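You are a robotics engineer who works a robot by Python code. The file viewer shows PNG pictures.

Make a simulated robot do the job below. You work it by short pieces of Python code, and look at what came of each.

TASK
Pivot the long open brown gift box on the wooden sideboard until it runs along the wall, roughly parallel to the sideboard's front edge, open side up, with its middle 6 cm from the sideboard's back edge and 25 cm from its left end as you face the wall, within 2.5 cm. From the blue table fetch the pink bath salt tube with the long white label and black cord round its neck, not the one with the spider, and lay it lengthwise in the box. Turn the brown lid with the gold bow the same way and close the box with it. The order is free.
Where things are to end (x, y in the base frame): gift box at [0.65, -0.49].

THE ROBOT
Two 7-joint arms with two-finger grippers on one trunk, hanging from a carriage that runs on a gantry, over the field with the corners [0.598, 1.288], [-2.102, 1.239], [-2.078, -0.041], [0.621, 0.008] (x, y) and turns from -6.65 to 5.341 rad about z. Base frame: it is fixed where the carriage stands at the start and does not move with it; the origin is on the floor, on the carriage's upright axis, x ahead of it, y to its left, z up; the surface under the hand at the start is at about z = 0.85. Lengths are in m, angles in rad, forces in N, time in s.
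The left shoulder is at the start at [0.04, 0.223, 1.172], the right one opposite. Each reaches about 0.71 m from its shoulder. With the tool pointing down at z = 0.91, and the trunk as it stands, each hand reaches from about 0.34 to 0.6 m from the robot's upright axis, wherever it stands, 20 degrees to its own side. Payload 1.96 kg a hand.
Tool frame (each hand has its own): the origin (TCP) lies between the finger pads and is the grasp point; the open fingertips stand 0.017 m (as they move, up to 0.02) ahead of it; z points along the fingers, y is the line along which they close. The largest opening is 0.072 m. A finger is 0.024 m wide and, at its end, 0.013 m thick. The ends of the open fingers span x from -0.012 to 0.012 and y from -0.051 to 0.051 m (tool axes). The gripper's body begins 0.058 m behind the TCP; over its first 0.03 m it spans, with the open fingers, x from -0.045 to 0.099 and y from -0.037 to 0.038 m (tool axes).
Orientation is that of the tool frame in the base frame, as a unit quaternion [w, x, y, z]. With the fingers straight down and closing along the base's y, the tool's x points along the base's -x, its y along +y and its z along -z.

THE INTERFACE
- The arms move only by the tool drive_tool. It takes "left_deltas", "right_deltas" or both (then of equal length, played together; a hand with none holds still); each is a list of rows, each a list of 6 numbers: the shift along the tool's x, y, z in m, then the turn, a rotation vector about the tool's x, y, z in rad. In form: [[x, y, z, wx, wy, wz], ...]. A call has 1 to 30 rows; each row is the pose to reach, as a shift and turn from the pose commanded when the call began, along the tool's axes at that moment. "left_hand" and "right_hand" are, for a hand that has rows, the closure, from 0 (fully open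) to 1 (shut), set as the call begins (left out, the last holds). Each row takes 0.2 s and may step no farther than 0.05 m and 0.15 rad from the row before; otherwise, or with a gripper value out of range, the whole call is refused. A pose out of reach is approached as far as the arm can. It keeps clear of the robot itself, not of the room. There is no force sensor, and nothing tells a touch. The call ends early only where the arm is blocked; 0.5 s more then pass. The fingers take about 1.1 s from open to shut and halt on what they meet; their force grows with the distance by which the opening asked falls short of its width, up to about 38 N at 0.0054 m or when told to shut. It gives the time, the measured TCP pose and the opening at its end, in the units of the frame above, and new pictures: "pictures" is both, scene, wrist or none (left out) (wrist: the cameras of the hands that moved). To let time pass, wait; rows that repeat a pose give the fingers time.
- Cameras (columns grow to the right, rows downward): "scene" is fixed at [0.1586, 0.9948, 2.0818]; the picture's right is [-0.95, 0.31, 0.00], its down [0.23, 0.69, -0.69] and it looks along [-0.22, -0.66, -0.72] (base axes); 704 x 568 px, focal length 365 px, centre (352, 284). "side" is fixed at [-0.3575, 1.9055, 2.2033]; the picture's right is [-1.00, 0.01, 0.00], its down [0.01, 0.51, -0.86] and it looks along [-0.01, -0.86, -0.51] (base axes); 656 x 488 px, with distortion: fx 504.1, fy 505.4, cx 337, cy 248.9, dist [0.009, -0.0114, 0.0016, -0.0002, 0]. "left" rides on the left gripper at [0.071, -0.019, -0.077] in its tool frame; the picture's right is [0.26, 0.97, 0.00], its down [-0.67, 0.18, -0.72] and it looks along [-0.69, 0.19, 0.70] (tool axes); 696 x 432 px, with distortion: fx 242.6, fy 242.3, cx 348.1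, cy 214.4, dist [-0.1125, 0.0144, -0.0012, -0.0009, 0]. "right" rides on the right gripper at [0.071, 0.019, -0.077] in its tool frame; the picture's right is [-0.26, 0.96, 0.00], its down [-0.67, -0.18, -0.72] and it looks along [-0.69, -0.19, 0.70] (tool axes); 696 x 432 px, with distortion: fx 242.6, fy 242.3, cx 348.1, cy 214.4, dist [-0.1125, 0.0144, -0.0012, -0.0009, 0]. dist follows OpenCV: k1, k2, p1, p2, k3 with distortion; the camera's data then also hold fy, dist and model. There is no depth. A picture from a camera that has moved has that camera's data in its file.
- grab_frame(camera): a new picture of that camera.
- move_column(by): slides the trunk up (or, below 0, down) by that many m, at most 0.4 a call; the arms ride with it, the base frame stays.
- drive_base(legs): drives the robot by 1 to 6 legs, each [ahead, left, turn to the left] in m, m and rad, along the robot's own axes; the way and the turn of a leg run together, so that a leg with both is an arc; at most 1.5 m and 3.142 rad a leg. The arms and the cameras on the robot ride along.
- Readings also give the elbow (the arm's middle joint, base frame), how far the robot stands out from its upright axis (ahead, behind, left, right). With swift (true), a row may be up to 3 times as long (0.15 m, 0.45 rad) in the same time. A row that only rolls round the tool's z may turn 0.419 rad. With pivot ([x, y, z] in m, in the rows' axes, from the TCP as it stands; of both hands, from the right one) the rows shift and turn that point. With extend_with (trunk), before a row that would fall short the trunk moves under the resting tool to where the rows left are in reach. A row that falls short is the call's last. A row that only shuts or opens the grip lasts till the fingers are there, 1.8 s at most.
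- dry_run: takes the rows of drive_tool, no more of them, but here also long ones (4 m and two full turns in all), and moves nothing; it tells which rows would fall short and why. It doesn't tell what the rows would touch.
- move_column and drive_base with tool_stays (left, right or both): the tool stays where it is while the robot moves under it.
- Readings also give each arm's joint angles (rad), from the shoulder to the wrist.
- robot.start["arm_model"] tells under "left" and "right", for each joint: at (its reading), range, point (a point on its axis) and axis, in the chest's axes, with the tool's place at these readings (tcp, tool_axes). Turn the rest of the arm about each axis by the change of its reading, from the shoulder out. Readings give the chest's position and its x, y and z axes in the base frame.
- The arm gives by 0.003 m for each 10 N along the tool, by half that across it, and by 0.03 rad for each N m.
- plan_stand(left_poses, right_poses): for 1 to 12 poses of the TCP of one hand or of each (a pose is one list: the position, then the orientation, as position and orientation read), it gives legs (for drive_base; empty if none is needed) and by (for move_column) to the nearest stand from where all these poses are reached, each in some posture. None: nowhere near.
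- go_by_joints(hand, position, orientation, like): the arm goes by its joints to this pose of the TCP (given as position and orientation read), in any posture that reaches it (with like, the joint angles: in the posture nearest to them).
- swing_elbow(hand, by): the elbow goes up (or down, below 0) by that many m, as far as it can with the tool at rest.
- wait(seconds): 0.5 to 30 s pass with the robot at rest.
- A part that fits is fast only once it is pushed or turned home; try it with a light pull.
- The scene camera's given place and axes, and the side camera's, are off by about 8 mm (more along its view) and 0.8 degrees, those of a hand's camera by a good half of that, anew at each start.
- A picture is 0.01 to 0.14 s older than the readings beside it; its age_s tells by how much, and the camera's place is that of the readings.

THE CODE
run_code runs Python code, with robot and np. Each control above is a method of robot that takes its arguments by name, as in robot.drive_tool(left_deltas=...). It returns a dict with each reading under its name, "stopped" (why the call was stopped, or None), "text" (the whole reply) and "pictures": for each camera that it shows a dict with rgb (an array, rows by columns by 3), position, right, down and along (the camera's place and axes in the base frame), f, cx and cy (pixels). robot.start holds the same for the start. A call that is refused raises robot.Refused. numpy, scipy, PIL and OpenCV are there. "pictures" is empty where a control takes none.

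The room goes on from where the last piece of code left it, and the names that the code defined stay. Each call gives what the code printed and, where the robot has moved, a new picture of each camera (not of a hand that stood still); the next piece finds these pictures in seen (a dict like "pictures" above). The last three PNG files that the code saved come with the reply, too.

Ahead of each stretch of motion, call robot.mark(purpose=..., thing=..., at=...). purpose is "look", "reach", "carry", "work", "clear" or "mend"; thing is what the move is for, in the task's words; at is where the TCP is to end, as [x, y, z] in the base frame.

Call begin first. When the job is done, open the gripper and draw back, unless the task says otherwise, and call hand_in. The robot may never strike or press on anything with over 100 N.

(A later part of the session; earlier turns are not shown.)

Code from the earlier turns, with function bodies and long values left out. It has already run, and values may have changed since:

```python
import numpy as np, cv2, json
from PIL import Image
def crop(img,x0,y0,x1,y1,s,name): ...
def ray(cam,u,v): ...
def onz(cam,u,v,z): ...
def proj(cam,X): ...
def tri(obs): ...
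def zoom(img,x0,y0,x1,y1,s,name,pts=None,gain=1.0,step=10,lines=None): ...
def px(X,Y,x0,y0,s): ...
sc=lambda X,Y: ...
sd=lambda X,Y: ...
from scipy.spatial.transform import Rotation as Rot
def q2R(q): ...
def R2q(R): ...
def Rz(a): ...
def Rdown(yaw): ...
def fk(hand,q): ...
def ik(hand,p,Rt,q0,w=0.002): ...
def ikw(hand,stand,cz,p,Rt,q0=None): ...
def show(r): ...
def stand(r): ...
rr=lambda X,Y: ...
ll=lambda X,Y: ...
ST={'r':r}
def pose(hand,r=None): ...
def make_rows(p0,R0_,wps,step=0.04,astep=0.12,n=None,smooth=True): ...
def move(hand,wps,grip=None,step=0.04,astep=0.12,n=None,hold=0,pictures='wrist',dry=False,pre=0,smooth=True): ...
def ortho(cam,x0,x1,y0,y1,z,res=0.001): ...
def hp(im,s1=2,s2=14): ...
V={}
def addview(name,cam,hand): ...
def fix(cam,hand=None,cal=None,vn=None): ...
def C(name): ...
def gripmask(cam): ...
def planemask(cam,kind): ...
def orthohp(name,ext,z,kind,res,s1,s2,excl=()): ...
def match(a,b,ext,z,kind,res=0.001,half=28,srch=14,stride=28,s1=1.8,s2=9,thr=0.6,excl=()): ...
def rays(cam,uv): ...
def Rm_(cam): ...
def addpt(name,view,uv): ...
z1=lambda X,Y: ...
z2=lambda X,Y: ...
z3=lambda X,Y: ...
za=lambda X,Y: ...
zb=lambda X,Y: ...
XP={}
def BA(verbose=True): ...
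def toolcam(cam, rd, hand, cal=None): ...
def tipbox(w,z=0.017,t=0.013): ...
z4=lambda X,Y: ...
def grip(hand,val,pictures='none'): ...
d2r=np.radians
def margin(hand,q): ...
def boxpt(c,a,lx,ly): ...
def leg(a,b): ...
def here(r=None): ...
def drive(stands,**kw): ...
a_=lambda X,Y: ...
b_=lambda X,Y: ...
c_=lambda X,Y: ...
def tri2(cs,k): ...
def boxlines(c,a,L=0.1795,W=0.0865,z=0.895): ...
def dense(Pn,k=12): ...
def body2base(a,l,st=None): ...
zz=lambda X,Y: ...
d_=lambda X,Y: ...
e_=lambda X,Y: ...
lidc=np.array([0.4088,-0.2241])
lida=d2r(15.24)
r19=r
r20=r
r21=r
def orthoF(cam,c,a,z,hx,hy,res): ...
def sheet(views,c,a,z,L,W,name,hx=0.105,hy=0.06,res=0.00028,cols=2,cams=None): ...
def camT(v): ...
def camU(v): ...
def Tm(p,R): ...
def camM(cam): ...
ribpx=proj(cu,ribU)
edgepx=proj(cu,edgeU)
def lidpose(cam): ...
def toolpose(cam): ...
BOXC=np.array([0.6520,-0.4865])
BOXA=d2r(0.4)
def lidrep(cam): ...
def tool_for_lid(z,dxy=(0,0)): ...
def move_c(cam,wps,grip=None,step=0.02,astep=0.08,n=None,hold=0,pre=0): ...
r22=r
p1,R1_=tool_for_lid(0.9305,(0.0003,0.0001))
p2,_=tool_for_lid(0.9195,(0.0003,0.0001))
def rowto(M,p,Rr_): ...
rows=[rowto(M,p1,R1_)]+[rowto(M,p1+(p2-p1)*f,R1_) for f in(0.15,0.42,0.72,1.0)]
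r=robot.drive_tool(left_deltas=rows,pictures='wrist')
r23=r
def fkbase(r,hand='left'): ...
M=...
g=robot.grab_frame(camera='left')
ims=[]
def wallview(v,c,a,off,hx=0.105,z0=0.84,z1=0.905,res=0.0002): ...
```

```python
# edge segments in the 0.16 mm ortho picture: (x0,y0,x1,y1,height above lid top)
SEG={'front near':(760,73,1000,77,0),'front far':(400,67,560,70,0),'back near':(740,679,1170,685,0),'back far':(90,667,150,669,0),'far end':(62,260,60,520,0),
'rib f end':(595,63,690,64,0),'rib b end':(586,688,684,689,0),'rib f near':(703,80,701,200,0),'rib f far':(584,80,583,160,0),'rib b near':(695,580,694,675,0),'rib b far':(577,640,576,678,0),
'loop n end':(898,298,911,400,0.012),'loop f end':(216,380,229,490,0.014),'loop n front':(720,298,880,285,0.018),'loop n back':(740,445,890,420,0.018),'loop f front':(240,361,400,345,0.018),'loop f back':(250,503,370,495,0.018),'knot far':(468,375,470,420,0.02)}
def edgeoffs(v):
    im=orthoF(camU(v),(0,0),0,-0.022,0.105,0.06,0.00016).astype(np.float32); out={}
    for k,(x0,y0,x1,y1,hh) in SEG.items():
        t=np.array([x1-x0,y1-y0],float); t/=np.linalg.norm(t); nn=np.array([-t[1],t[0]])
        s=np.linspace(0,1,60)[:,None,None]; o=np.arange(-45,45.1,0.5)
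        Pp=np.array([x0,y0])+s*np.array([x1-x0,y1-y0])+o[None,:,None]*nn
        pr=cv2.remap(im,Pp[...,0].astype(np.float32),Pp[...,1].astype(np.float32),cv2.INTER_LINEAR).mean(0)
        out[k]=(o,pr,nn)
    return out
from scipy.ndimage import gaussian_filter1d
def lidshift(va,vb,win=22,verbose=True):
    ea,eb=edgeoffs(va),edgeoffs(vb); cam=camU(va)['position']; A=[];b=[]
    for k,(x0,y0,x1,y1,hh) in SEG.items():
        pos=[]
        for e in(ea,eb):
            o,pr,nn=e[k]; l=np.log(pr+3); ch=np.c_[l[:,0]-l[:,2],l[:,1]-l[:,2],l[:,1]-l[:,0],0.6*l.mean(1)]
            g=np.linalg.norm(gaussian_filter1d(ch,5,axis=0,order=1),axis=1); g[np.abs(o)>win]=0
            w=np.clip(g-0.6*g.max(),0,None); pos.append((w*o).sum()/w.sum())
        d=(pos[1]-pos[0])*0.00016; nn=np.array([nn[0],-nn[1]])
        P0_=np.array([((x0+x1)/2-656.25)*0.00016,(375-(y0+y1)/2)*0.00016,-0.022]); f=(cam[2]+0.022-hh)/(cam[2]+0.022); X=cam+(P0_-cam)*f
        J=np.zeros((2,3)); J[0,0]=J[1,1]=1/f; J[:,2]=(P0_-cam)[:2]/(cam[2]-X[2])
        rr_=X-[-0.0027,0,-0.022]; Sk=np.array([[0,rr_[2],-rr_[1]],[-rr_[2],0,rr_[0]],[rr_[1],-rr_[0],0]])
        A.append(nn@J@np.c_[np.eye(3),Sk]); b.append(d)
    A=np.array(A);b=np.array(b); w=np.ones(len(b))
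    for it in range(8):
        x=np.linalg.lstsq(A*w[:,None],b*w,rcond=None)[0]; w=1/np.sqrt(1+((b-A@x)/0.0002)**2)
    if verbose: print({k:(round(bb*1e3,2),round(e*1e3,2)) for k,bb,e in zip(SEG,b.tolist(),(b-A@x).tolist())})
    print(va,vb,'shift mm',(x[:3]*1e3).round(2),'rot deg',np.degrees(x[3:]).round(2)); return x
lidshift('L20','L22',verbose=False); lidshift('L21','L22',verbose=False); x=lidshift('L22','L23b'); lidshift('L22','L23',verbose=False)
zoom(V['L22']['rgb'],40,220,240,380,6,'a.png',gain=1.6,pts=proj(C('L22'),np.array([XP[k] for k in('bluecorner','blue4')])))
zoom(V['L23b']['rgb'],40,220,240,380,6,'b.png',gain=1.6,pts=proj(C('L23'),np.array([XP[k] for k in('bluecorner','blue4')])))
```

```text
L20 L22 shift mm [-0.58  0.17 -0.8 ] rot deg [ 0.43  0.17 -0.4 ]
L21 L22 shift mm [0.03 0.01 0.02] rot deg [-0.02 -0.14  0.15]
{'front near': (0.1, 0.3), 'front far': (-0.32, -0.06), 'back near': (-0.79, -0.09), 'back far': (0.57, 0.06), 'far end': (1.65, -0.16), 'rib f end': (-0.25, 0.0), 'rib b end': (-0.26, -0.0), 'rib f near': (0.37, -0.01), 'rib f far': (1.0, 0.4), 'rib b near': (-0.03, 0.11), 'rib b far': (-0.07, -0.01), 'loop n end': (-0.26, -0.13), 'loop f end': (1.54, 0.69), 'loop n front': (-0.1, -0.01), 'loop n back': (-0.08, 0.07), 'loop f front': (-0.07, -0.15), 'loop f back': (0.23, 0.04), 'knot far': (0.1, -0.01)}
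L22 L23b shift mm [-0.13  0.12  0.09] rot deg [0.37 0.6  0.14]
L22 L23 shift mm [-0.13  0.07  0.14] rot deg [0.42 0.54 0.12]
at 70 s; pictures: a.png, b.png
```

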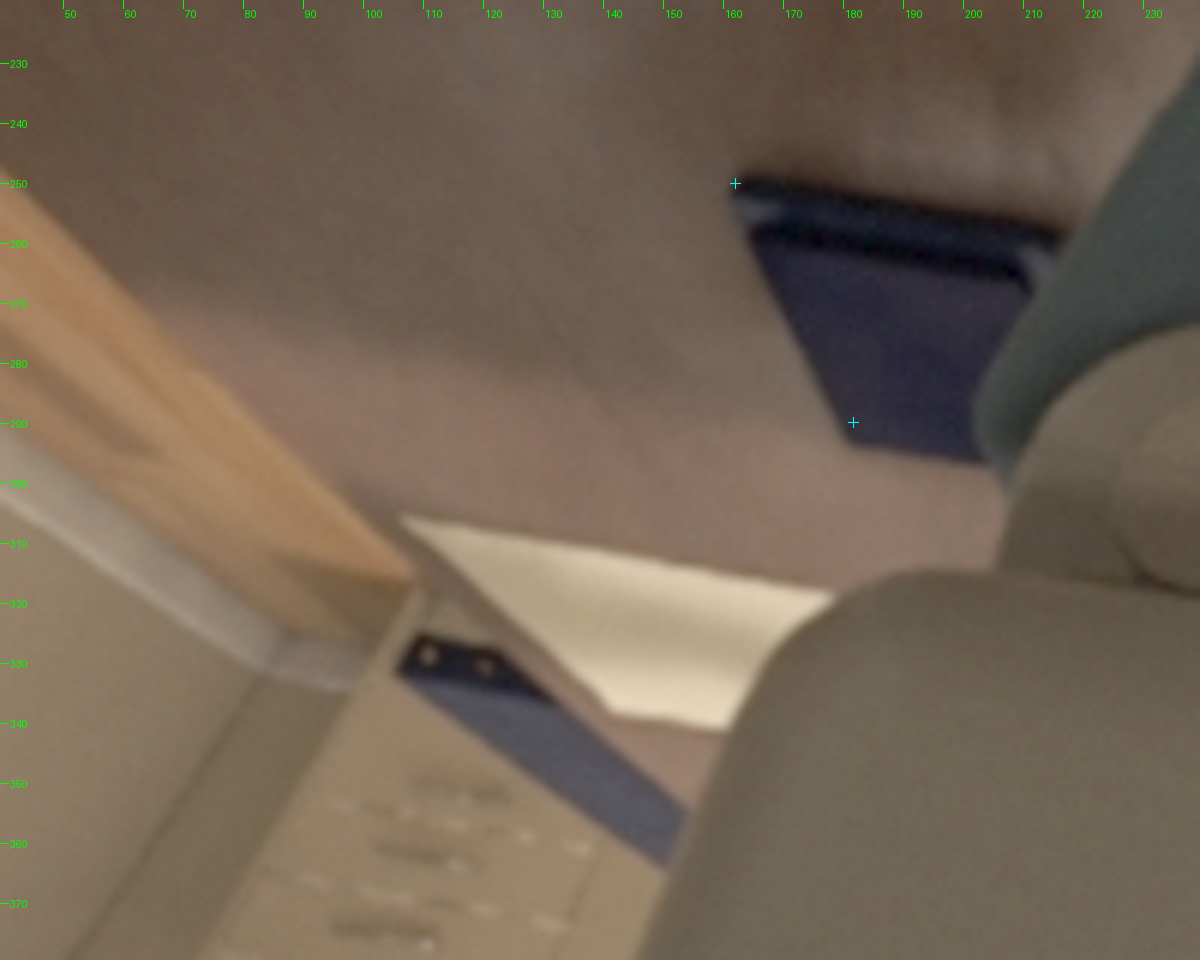

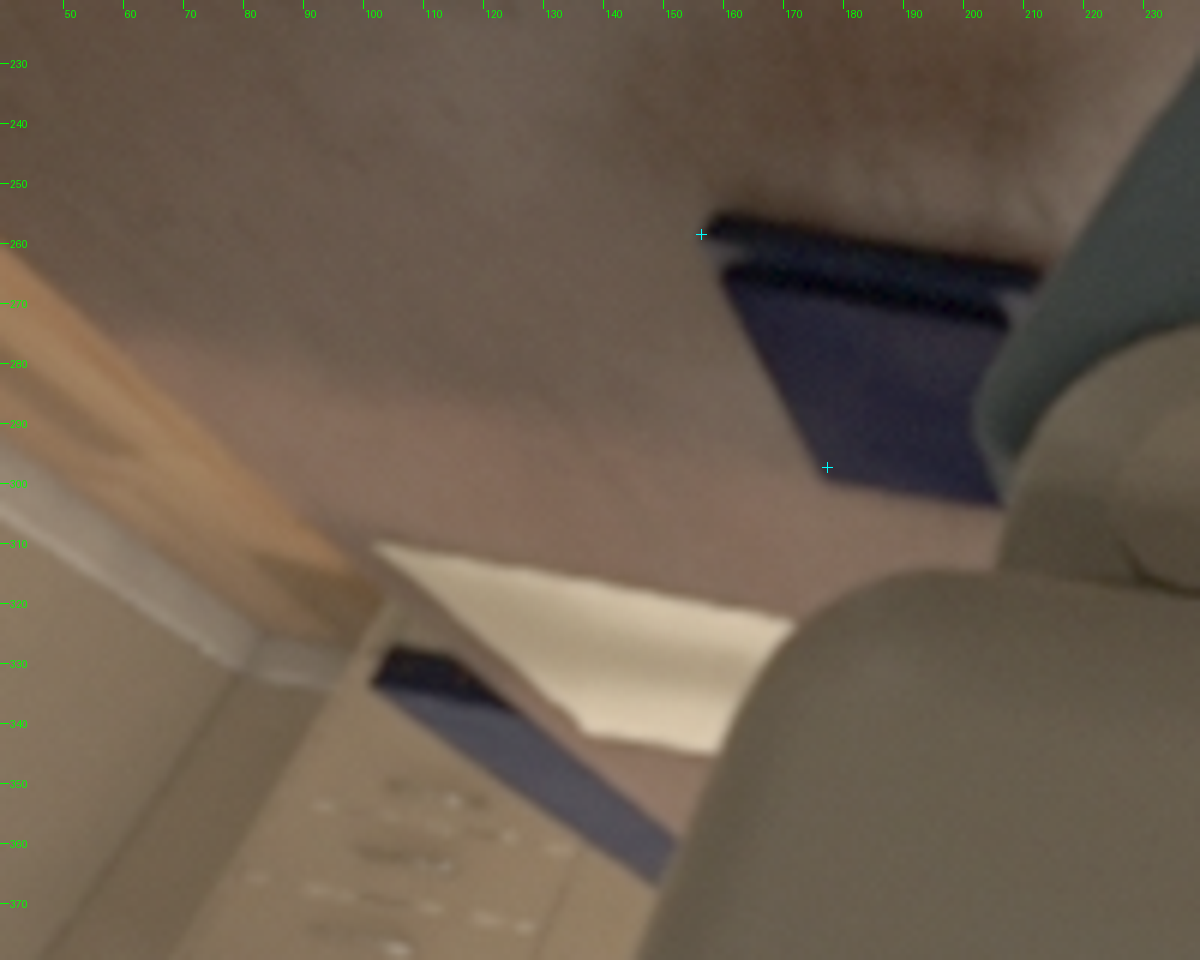

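```python
def relrows(dlist):
    p,Rt=pose('left'); return [np.r_[np.array(d[:3])@Rt,np.array(d[3:])@Rt].tolist() for d in dlist]
def state(nm,r):
    addview(nm,r['pictures']['left'],'left'); M=toolpose(V[nm]); pf,Rf=fkbase(r); p,Rt=pose('left',r)
    print(nm,r['stopped'],'w',r['left_width'],'read',p,'cam',M[:3,3],'fk',pf,'\n   rot read',Rot.from_matrix(Rt@Rdown(np.pi).T).as_rotvec(),'cam',Rot.from_matrix(M[:3,:3]@Rdown(np.pi).T).as_rotvec(),'fk',Rot.from_matrix(Rf@Rdown(np.pi).T).as_rotvec(),r['left_joint angles'])
robot.mark(purpose='work',thing='brown lid with the gold bow: press it onto the box',at=[0.654,-0.486,0.917])
r=robot.drive_tool(left_deltas=relrows([[0,0.0005,-0.001,0,0,-0.006],[0,0.0006,-0.003,0,0,-0.006],[0,0.0006,-0.005,0,0,-0.006]]),pictures='wrist'); ST['r']=r; r24=r
state('L24',r); lidshift('L22','L24')
zoom(V['L24']['rgb'],196,0,696,340,3,'a.png',gain=1.8,step=20,pts=np.vstack([ribpx,edgepx]))
zoom(V['L24']['rgb'],40,220,240,380,6,'b.png',gain=1.6,pts=proj(C('L24'),np.array([XP[k] for k in('bluecorner','blue4')])))
```

```text
L24 None w 0.0157 read [ 0.653  -0.4865  0.939 ] cam [ 0.6549 -0.4853  0.937 ] fk [ 0.653  -0.4855  0.9384] 
   rot read [-0.002 -0.016  0.018] cam [-0.0014 -0.0161  0.0198] fk [-0.0015 -0.0145  0.0197] [2.094, 0.29, -0.044, 1.239, 0.176, -0.824, -1.733]
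{'front near': (-0.1, 0.08), 'front far': (-0.26, -0.01), 'back near': (-0.77, -0.08), 'back far': (0.55, -0.04), 'far end': (1.94, -0.06), 'rib f end': (-0.29, -0.05), 'rib b end': (-0.11, 0.1), 'rib f near': (0.42, 0.0), 'rib f far': (1.1, 0.43), 'rib b near': (-0.04, 0.09), 'rib b far': (-0.03, 0.02), 'loop n end': (-0.2, -0.07), 'loop f end': (1.87, 0.9), 'loop n front': (-0.05, -0.04), 'loop n back': (-0.07, 0.01), 'loop f front': (0.1, -0.05), 'loop f back': (0.42, 0.14), 'knot far': (0.05, -0.11)}
L22 L24 shift mm [-0.14  0.07  0.13] rot deg [0.42 0.64 0.14]
at 71 s; pictures: scene, left, side, a.png, b.png
```

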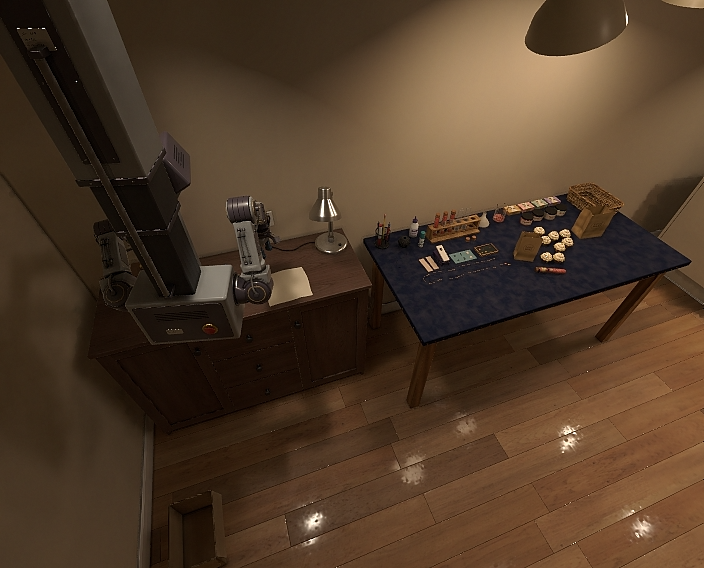

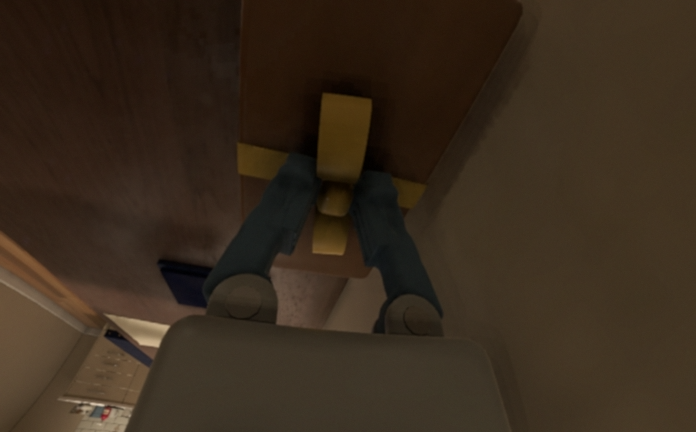

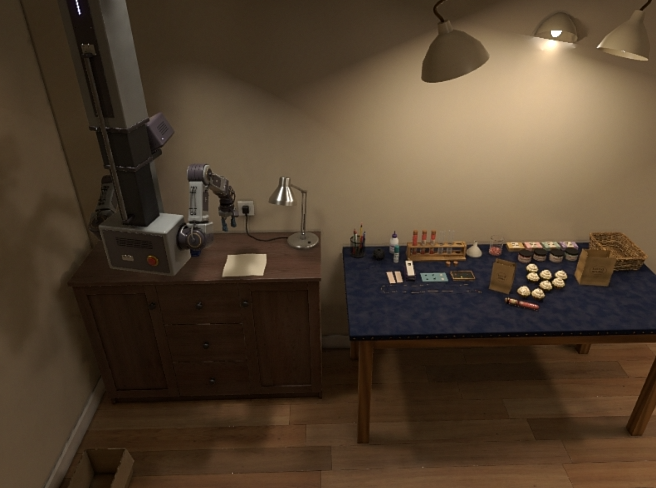

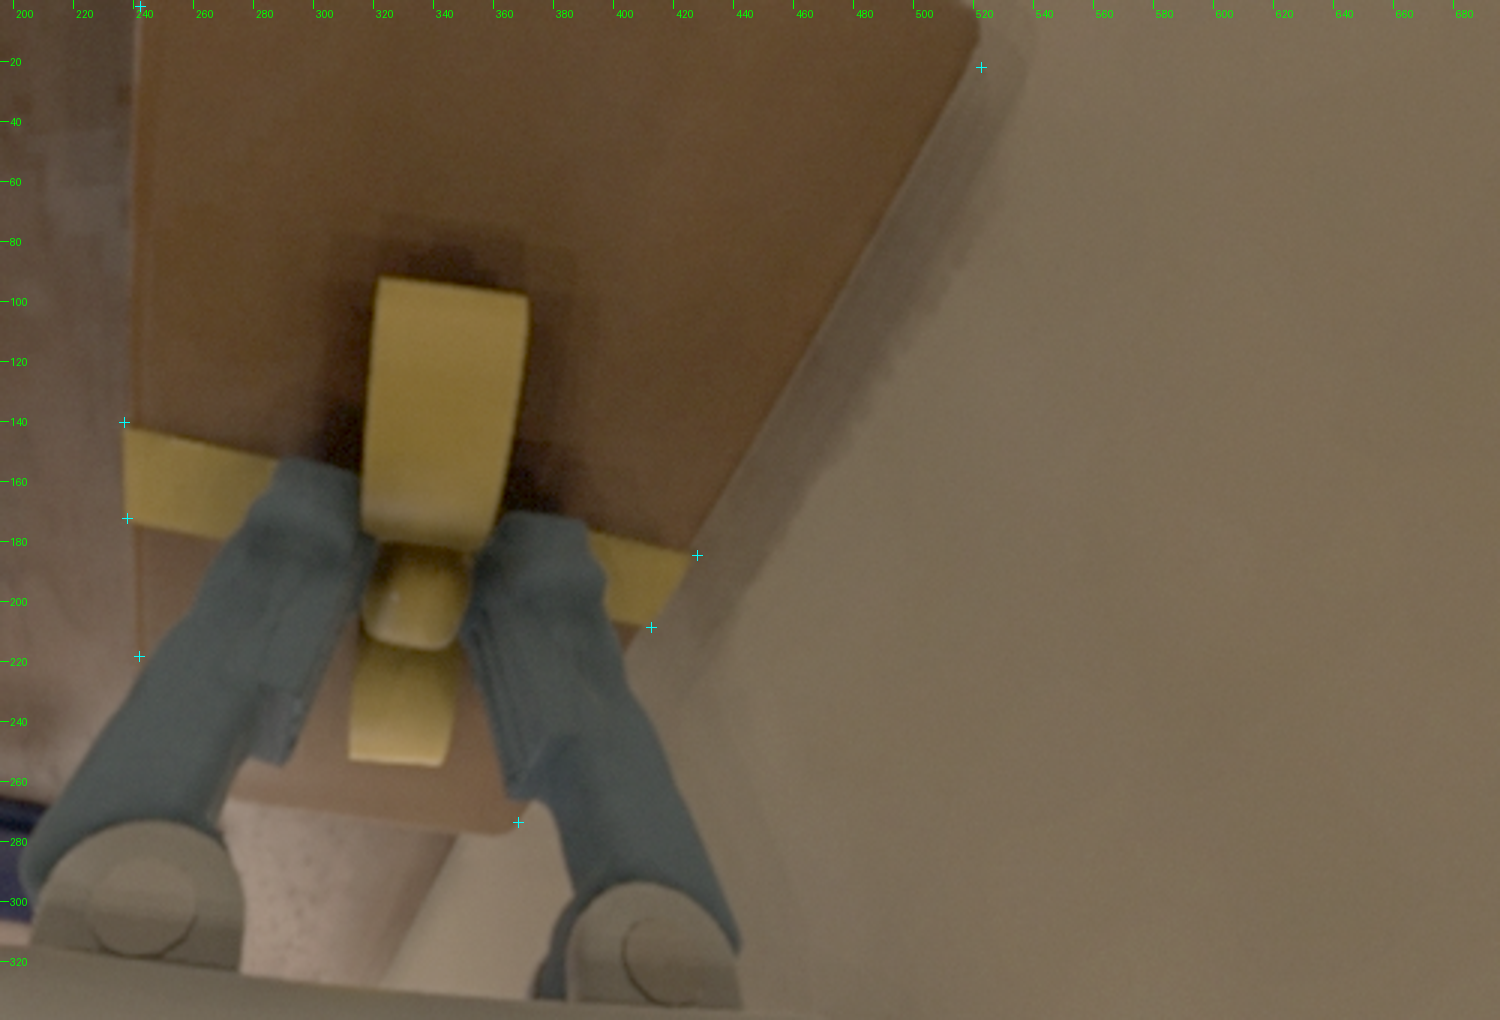

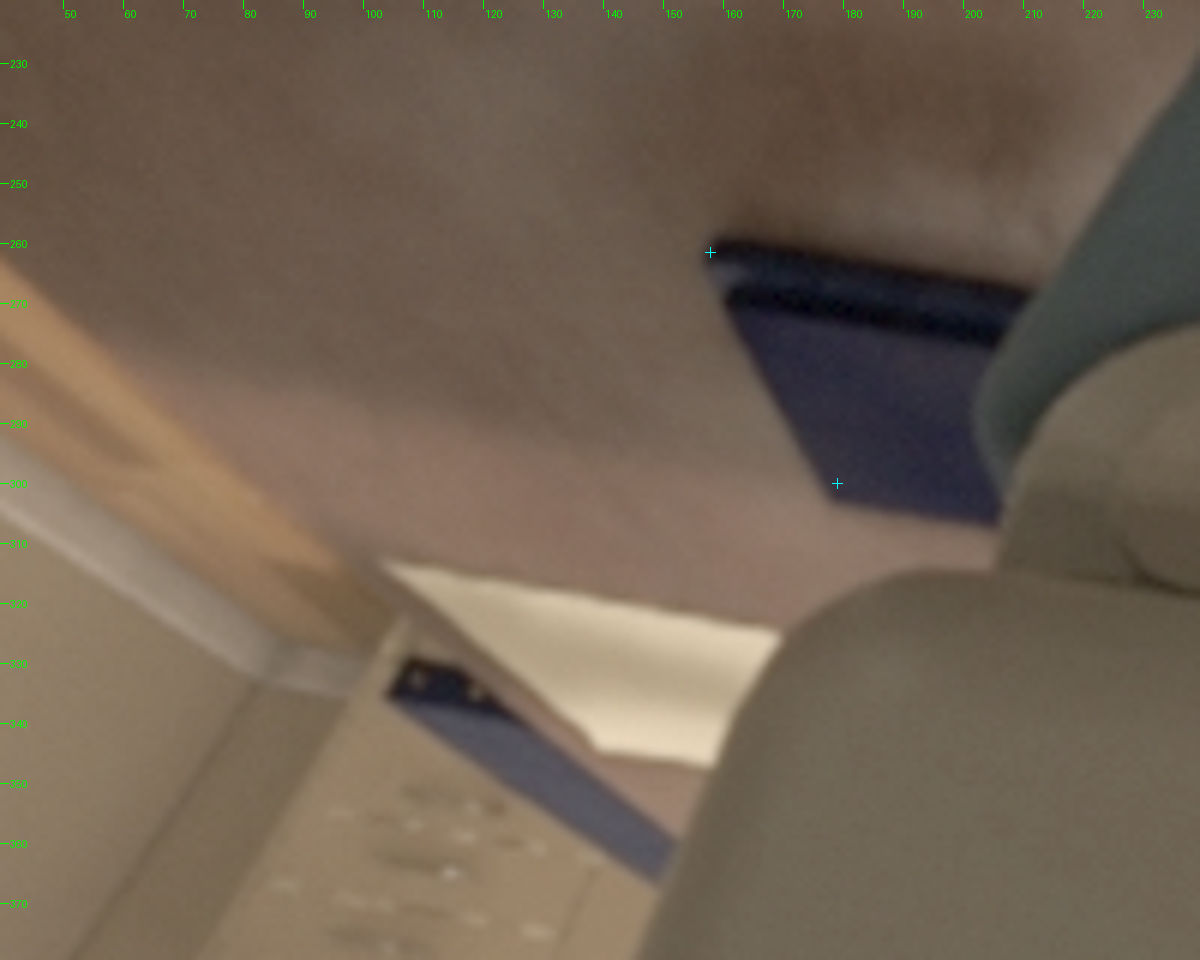

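```python
r=robot.drive_tool(left_deltas=relrows([[0,0,-d,0,0,0] for d in(0.003,0.008,0.013,0.017,0.020,0.022)]),pictures='wrist'); ST['r']=r; r25=r
state('L25',r); lidshift('L22','L25')
zoom(V['L25']['rgb'],196,0,696,340,3,'a.png',gain=1.8,step=20,pts=np.vstack([ribpx,edgepx]))
zoom(V['L25']['rgb'],40,220,240,380,6,'b.png',gain=1.6,pts=proj(C('L25'),np.array([XP[k] for k in('bluecorner','blue4')])))
```

```text
L25 None w 0.0157 read [ 0.6533 -0.4856  0.9205] cam [ 0.6544 -0.4874  0.9197] fk [ 0.6524 -0.4861  0.9207] 
   rot read [-0.002 -0.016  0.018] cam [-0.0018 -0.0119  0.0196] fk [-0.0016 -0.0132  0.0192] [2.042, 0.293, -0.035, 1.216, 0.162, -0.798, -1.724]
{'front near': (-0.19, 0.05), 'front far': (0.11, 0.14), 'back near': (-0.46, -0.03), 'back far': (0.75, 0.02), 'far end': (1.16, 0.0), 'rib f end': (-0.41, -0.29), 'rib b end': (-0.01, -0.02), 'rib f near': (0.28, -0.09), 'rib f far': (0.7, 0.2), 'rib b near': (-0.04, 0.08), 'rib b far': (-0.05, 0.01), 'loop n end': (-0.17, -0.12), 'loop f end': (0.58, -0.07), 'loop n front': (-0.32, -0.09), 'loop n back': (-0.09, 0.14), 'loop f front': (0.21, 0.05), 'loop f back': (0.21, -0.07), 'knot far': (0.25, 0.06)}
L22 L25 shift mm [-0.06  0.04  0.16] rot deg [0.1  0.33 0.3 ]
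at 72 s; pictures: scene, left, side, a.png, b.png
```

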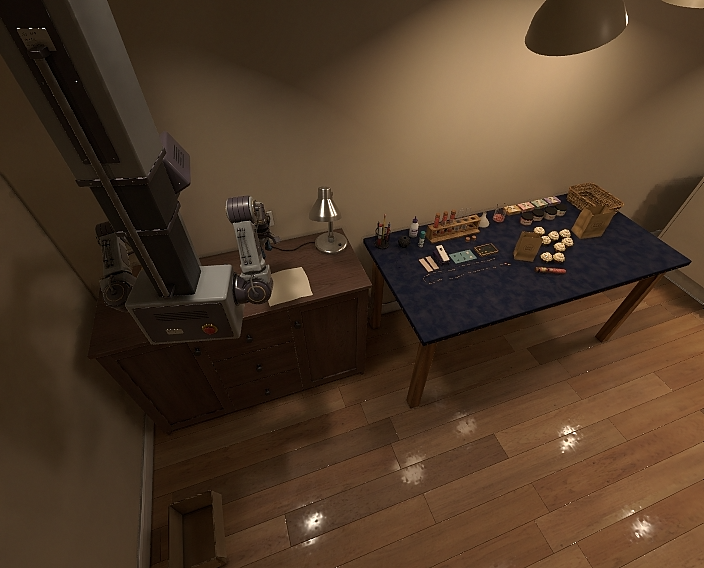

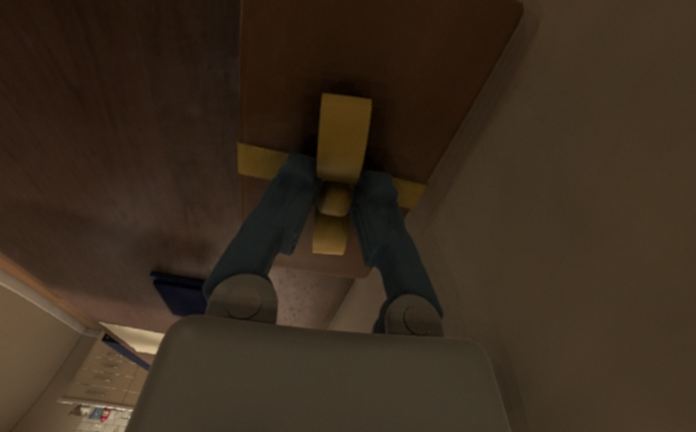

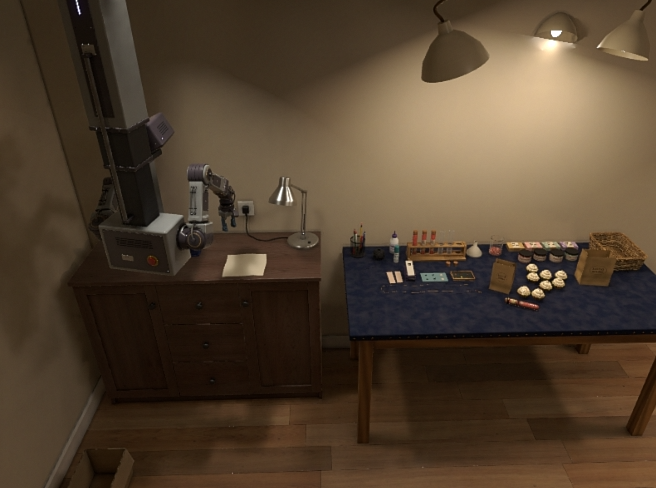

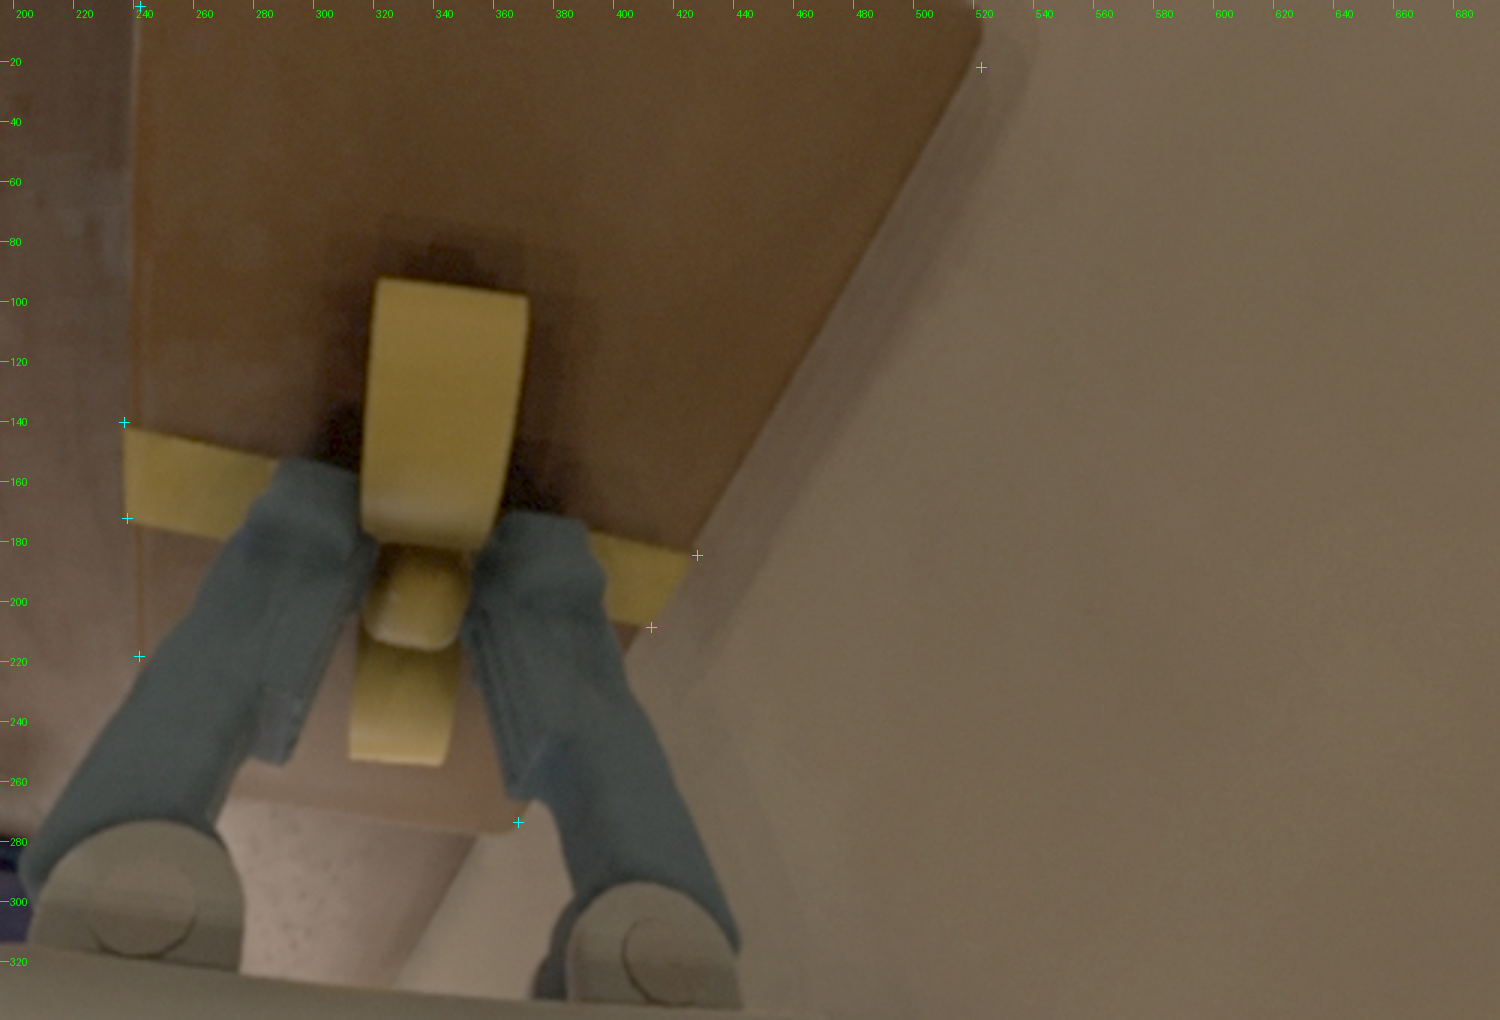

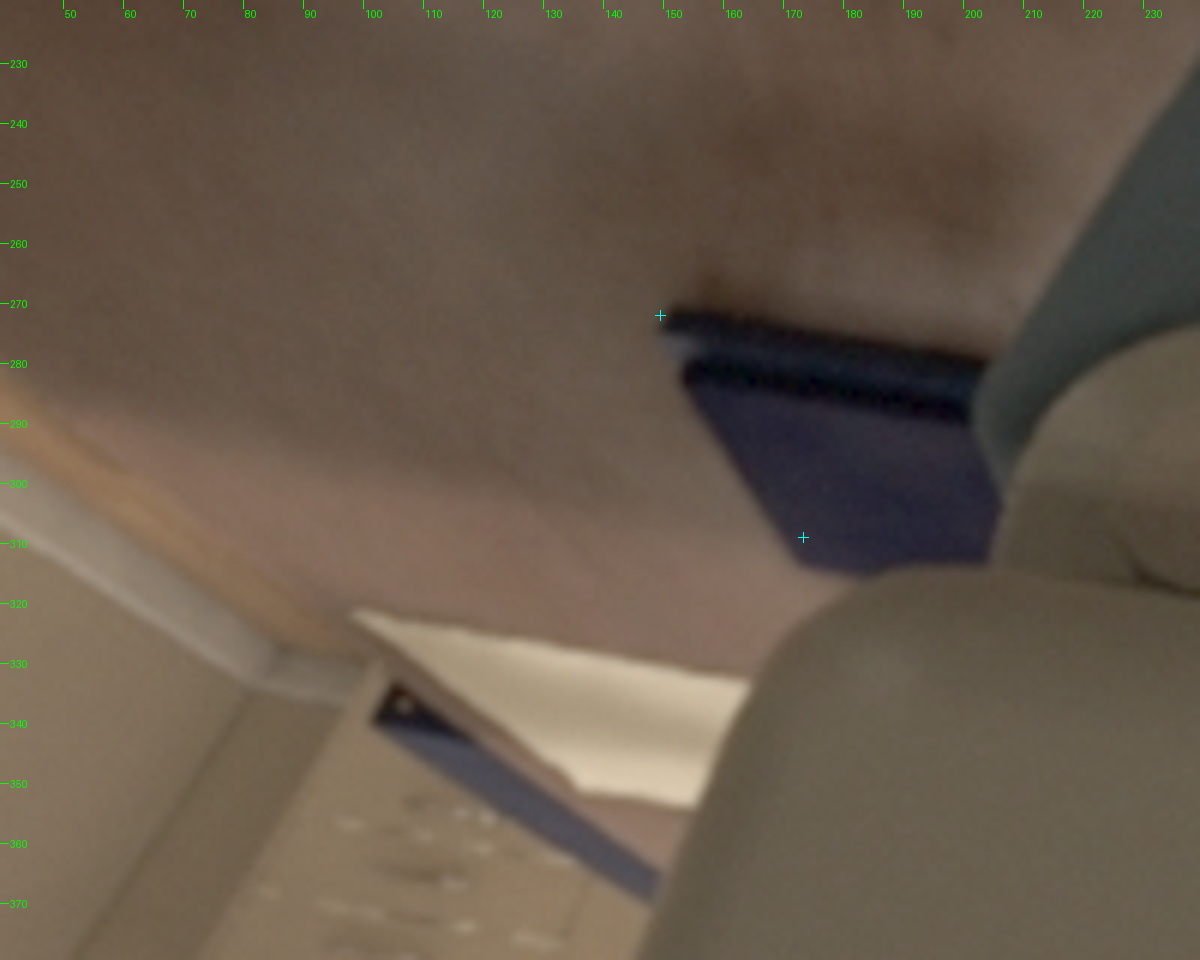

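```python
r=robot.drive_tool(left_deltas=relrows([[0,0,-d,0,0,0] for d in(0.002,0.0035)]),pictures='wrist'); ST['r']=r; r26=r
state('L26',r); lidshift('L25','L26')
zoom(V['L26']['rgb'],40,220,240,380,6,'b.png',gain=1.6,pts=proj(C('L25'),np.array([XP[k] for k in('bluecorner','blue4')])))
a=V['L25']['rgb'].astype(np.float32).mean(2); b=V['L26']['rgb'].astype(np.float32).mean(2)
for nm,(x0,y0,x1,y1) in{'blue':(140,262,195,305),'far':(70,335,140,400)}.items():
    M=np.eye(2,3,dtype=np.float32); _,M=cv2.findTransformECC(a[y0:y1,x0:x1],b[y0:y1,x0:x1],M,cv2.MOTION_TRANSLATION); print(nm,M[:,2])
```

```text
L26 None w 0.0157 read [ 0.6533 -0.4869  0.9179] cam [ 0.6549 -0.4881  0.9171] fk [ 0.6547 -0.4861  0.9186] 
   rot read [-0.004 -0.016  0.018] cam [-0.0045 -0.0167  0.0188] fk [-0.0031 -0.0149  0.0196] [2.04, 0.293, -0.035, 1.22, 0.162, -0.791, -1.723]
{'front near': (-0.57, -0.02), 'front far': (-0.59, -0.15), 'back near': (0.94, -0.03), 'back far': (1.14, 0.02), 'far end': (2.45, 0.01), 'rib f end': (-0.27, 0.24), 'rib b end': (1.1, 0.07), 'rib f near': (1.22, 0.15), 'rib f far': (1.36, 0.01), 'rib b near': (0.98, 0.03), 'rib b far': (1.22, 0.01), 'loop n end': (0.5, -0.11), 'loop f end': (2.11, -0.4), 'loop n front': (-0.03, 0.04), 'loop n back': (0.28, 0.0), 'loop f front': (0.08, 0.03), 'loop f back': (0.21, -0.35), 'knot far': (2.02, 0.03)}
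L25 L26 shift mm [ 0.02 -0.04  1.6 ] rot deg [ 0.02 -0.05  0.08]
blue [-1.0529  1.4955]
far [-0.6968  1.1668]
at 73 s; pictures: scene, side, b.png
```

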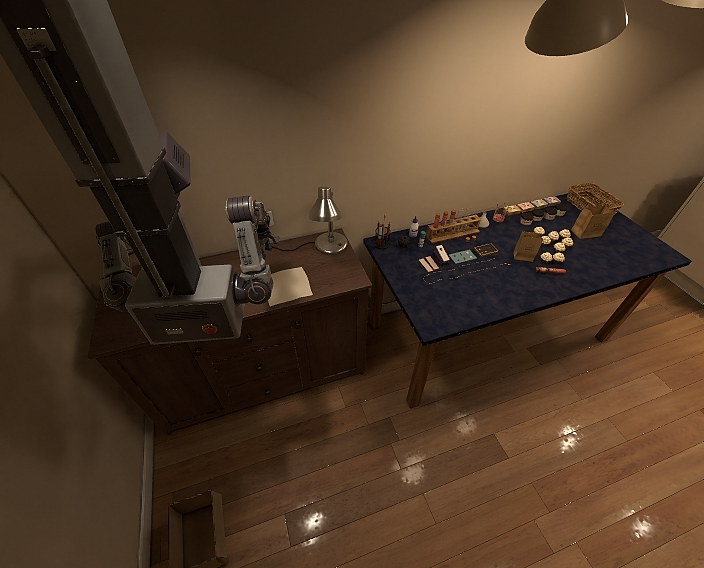

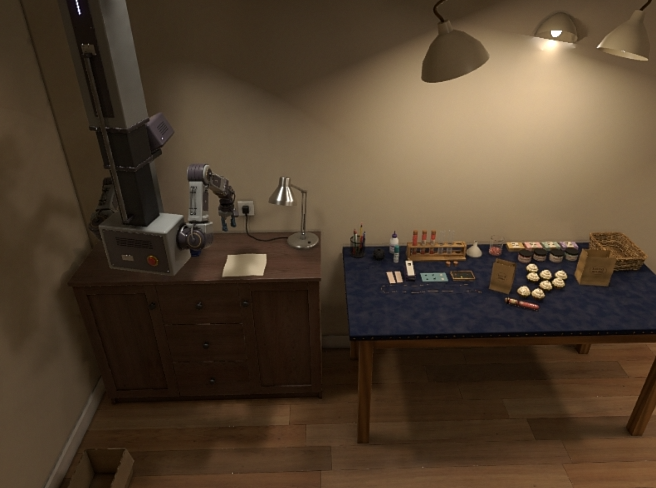

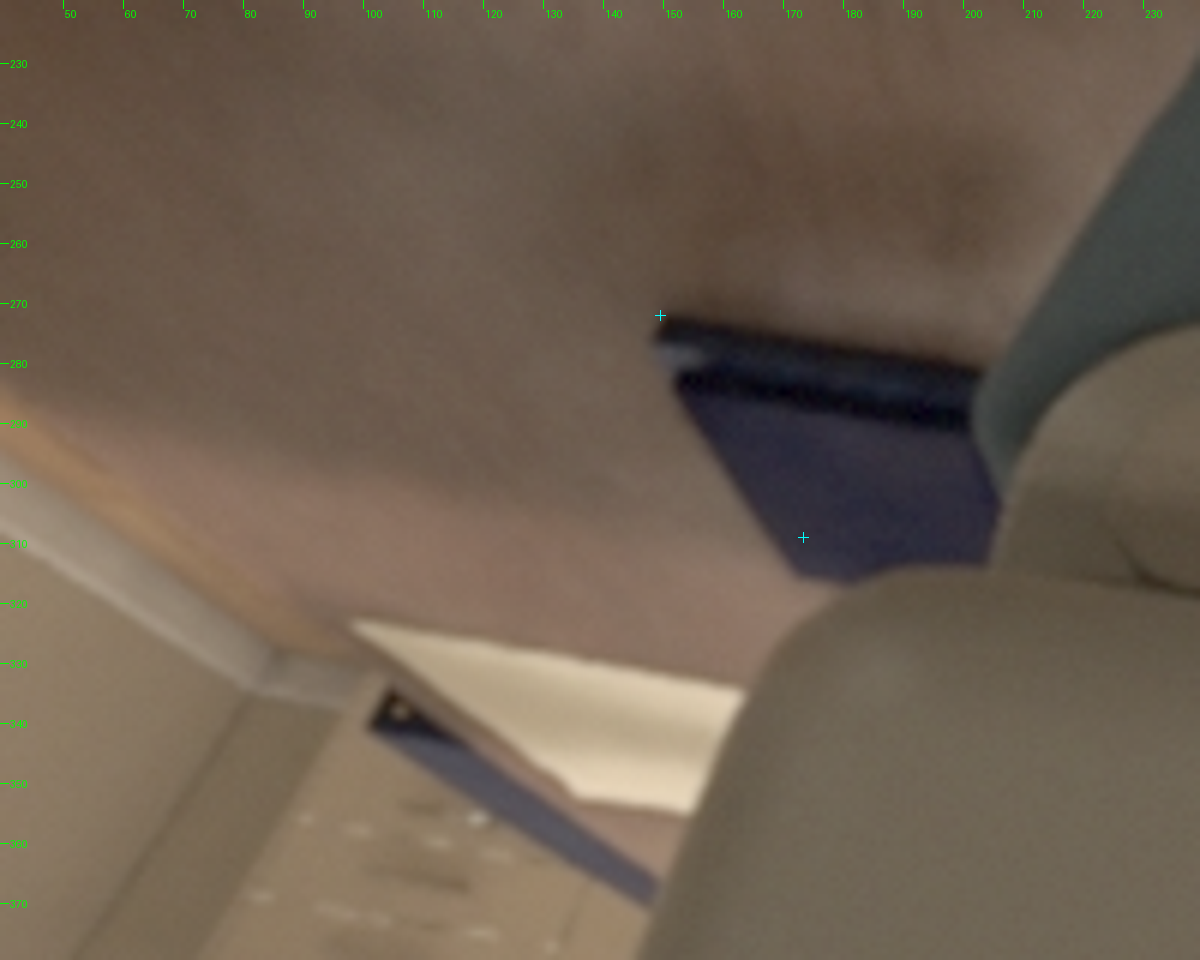

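```python
ret=np.array([0.56,-0.29,1.03])
robot.mark(purpose='clear',thing='brown lid with the gold bow',at=ret.tolist())
r=robot.drive_tool(left_deltas=relrows([[0,0,0.0065,0,0,0]]),pictures='none'); ST['r']=r; print(r['left_position'])
p,Rt=pose('left')
wps=[(p+[0,0.002,0.04],Rt),(p+[-0.025,0.07,0.09],Rdown(np.pi+d2r(8))),(ret,Rdown(d2r(-158)))]
r=move('left',wps,grip=0.0,pre=2,step=0.034)
addview('L27',r['pictures']['left'],'left'); r27=r
zoom(V['L27']['rgb'],396,0,696,260,5,'a.png',gain=2.0,step=20,lines=[proj(C('L27'),dense(boxlines(BOXC,BOXA,0.188,0.098,0.8972)))])
Image.fromarray(np.vstack([wallview('L27',BOXC,BOXA,0.049),wallview('L27',BOXC,BOXA,0.045)])).save('b.png')
sheet(['L27'],BOXC,BOXA,0.8975,0.188,0.098,'c.png',cols=1,hx=0.12,hy=0.09)
```

```text
[0.6524, -0.4849, 0.9191]
left 12 rows; stopped None pos [ 0.562  -0.2911  1.0307] err [ 0.002  -0.0011  0.0007] rot err [-0.0043  0.0012  0.0002] w 0.072 q [2.833, 0.272, 0.22, 2.271, 0.387, -0.574, -1.049] t 77.9
left joints allow a turn about the tool's z of [1.92, -4.189]
at 78 s; pictures: scene, left, side, a.png, b.png, c.png
```

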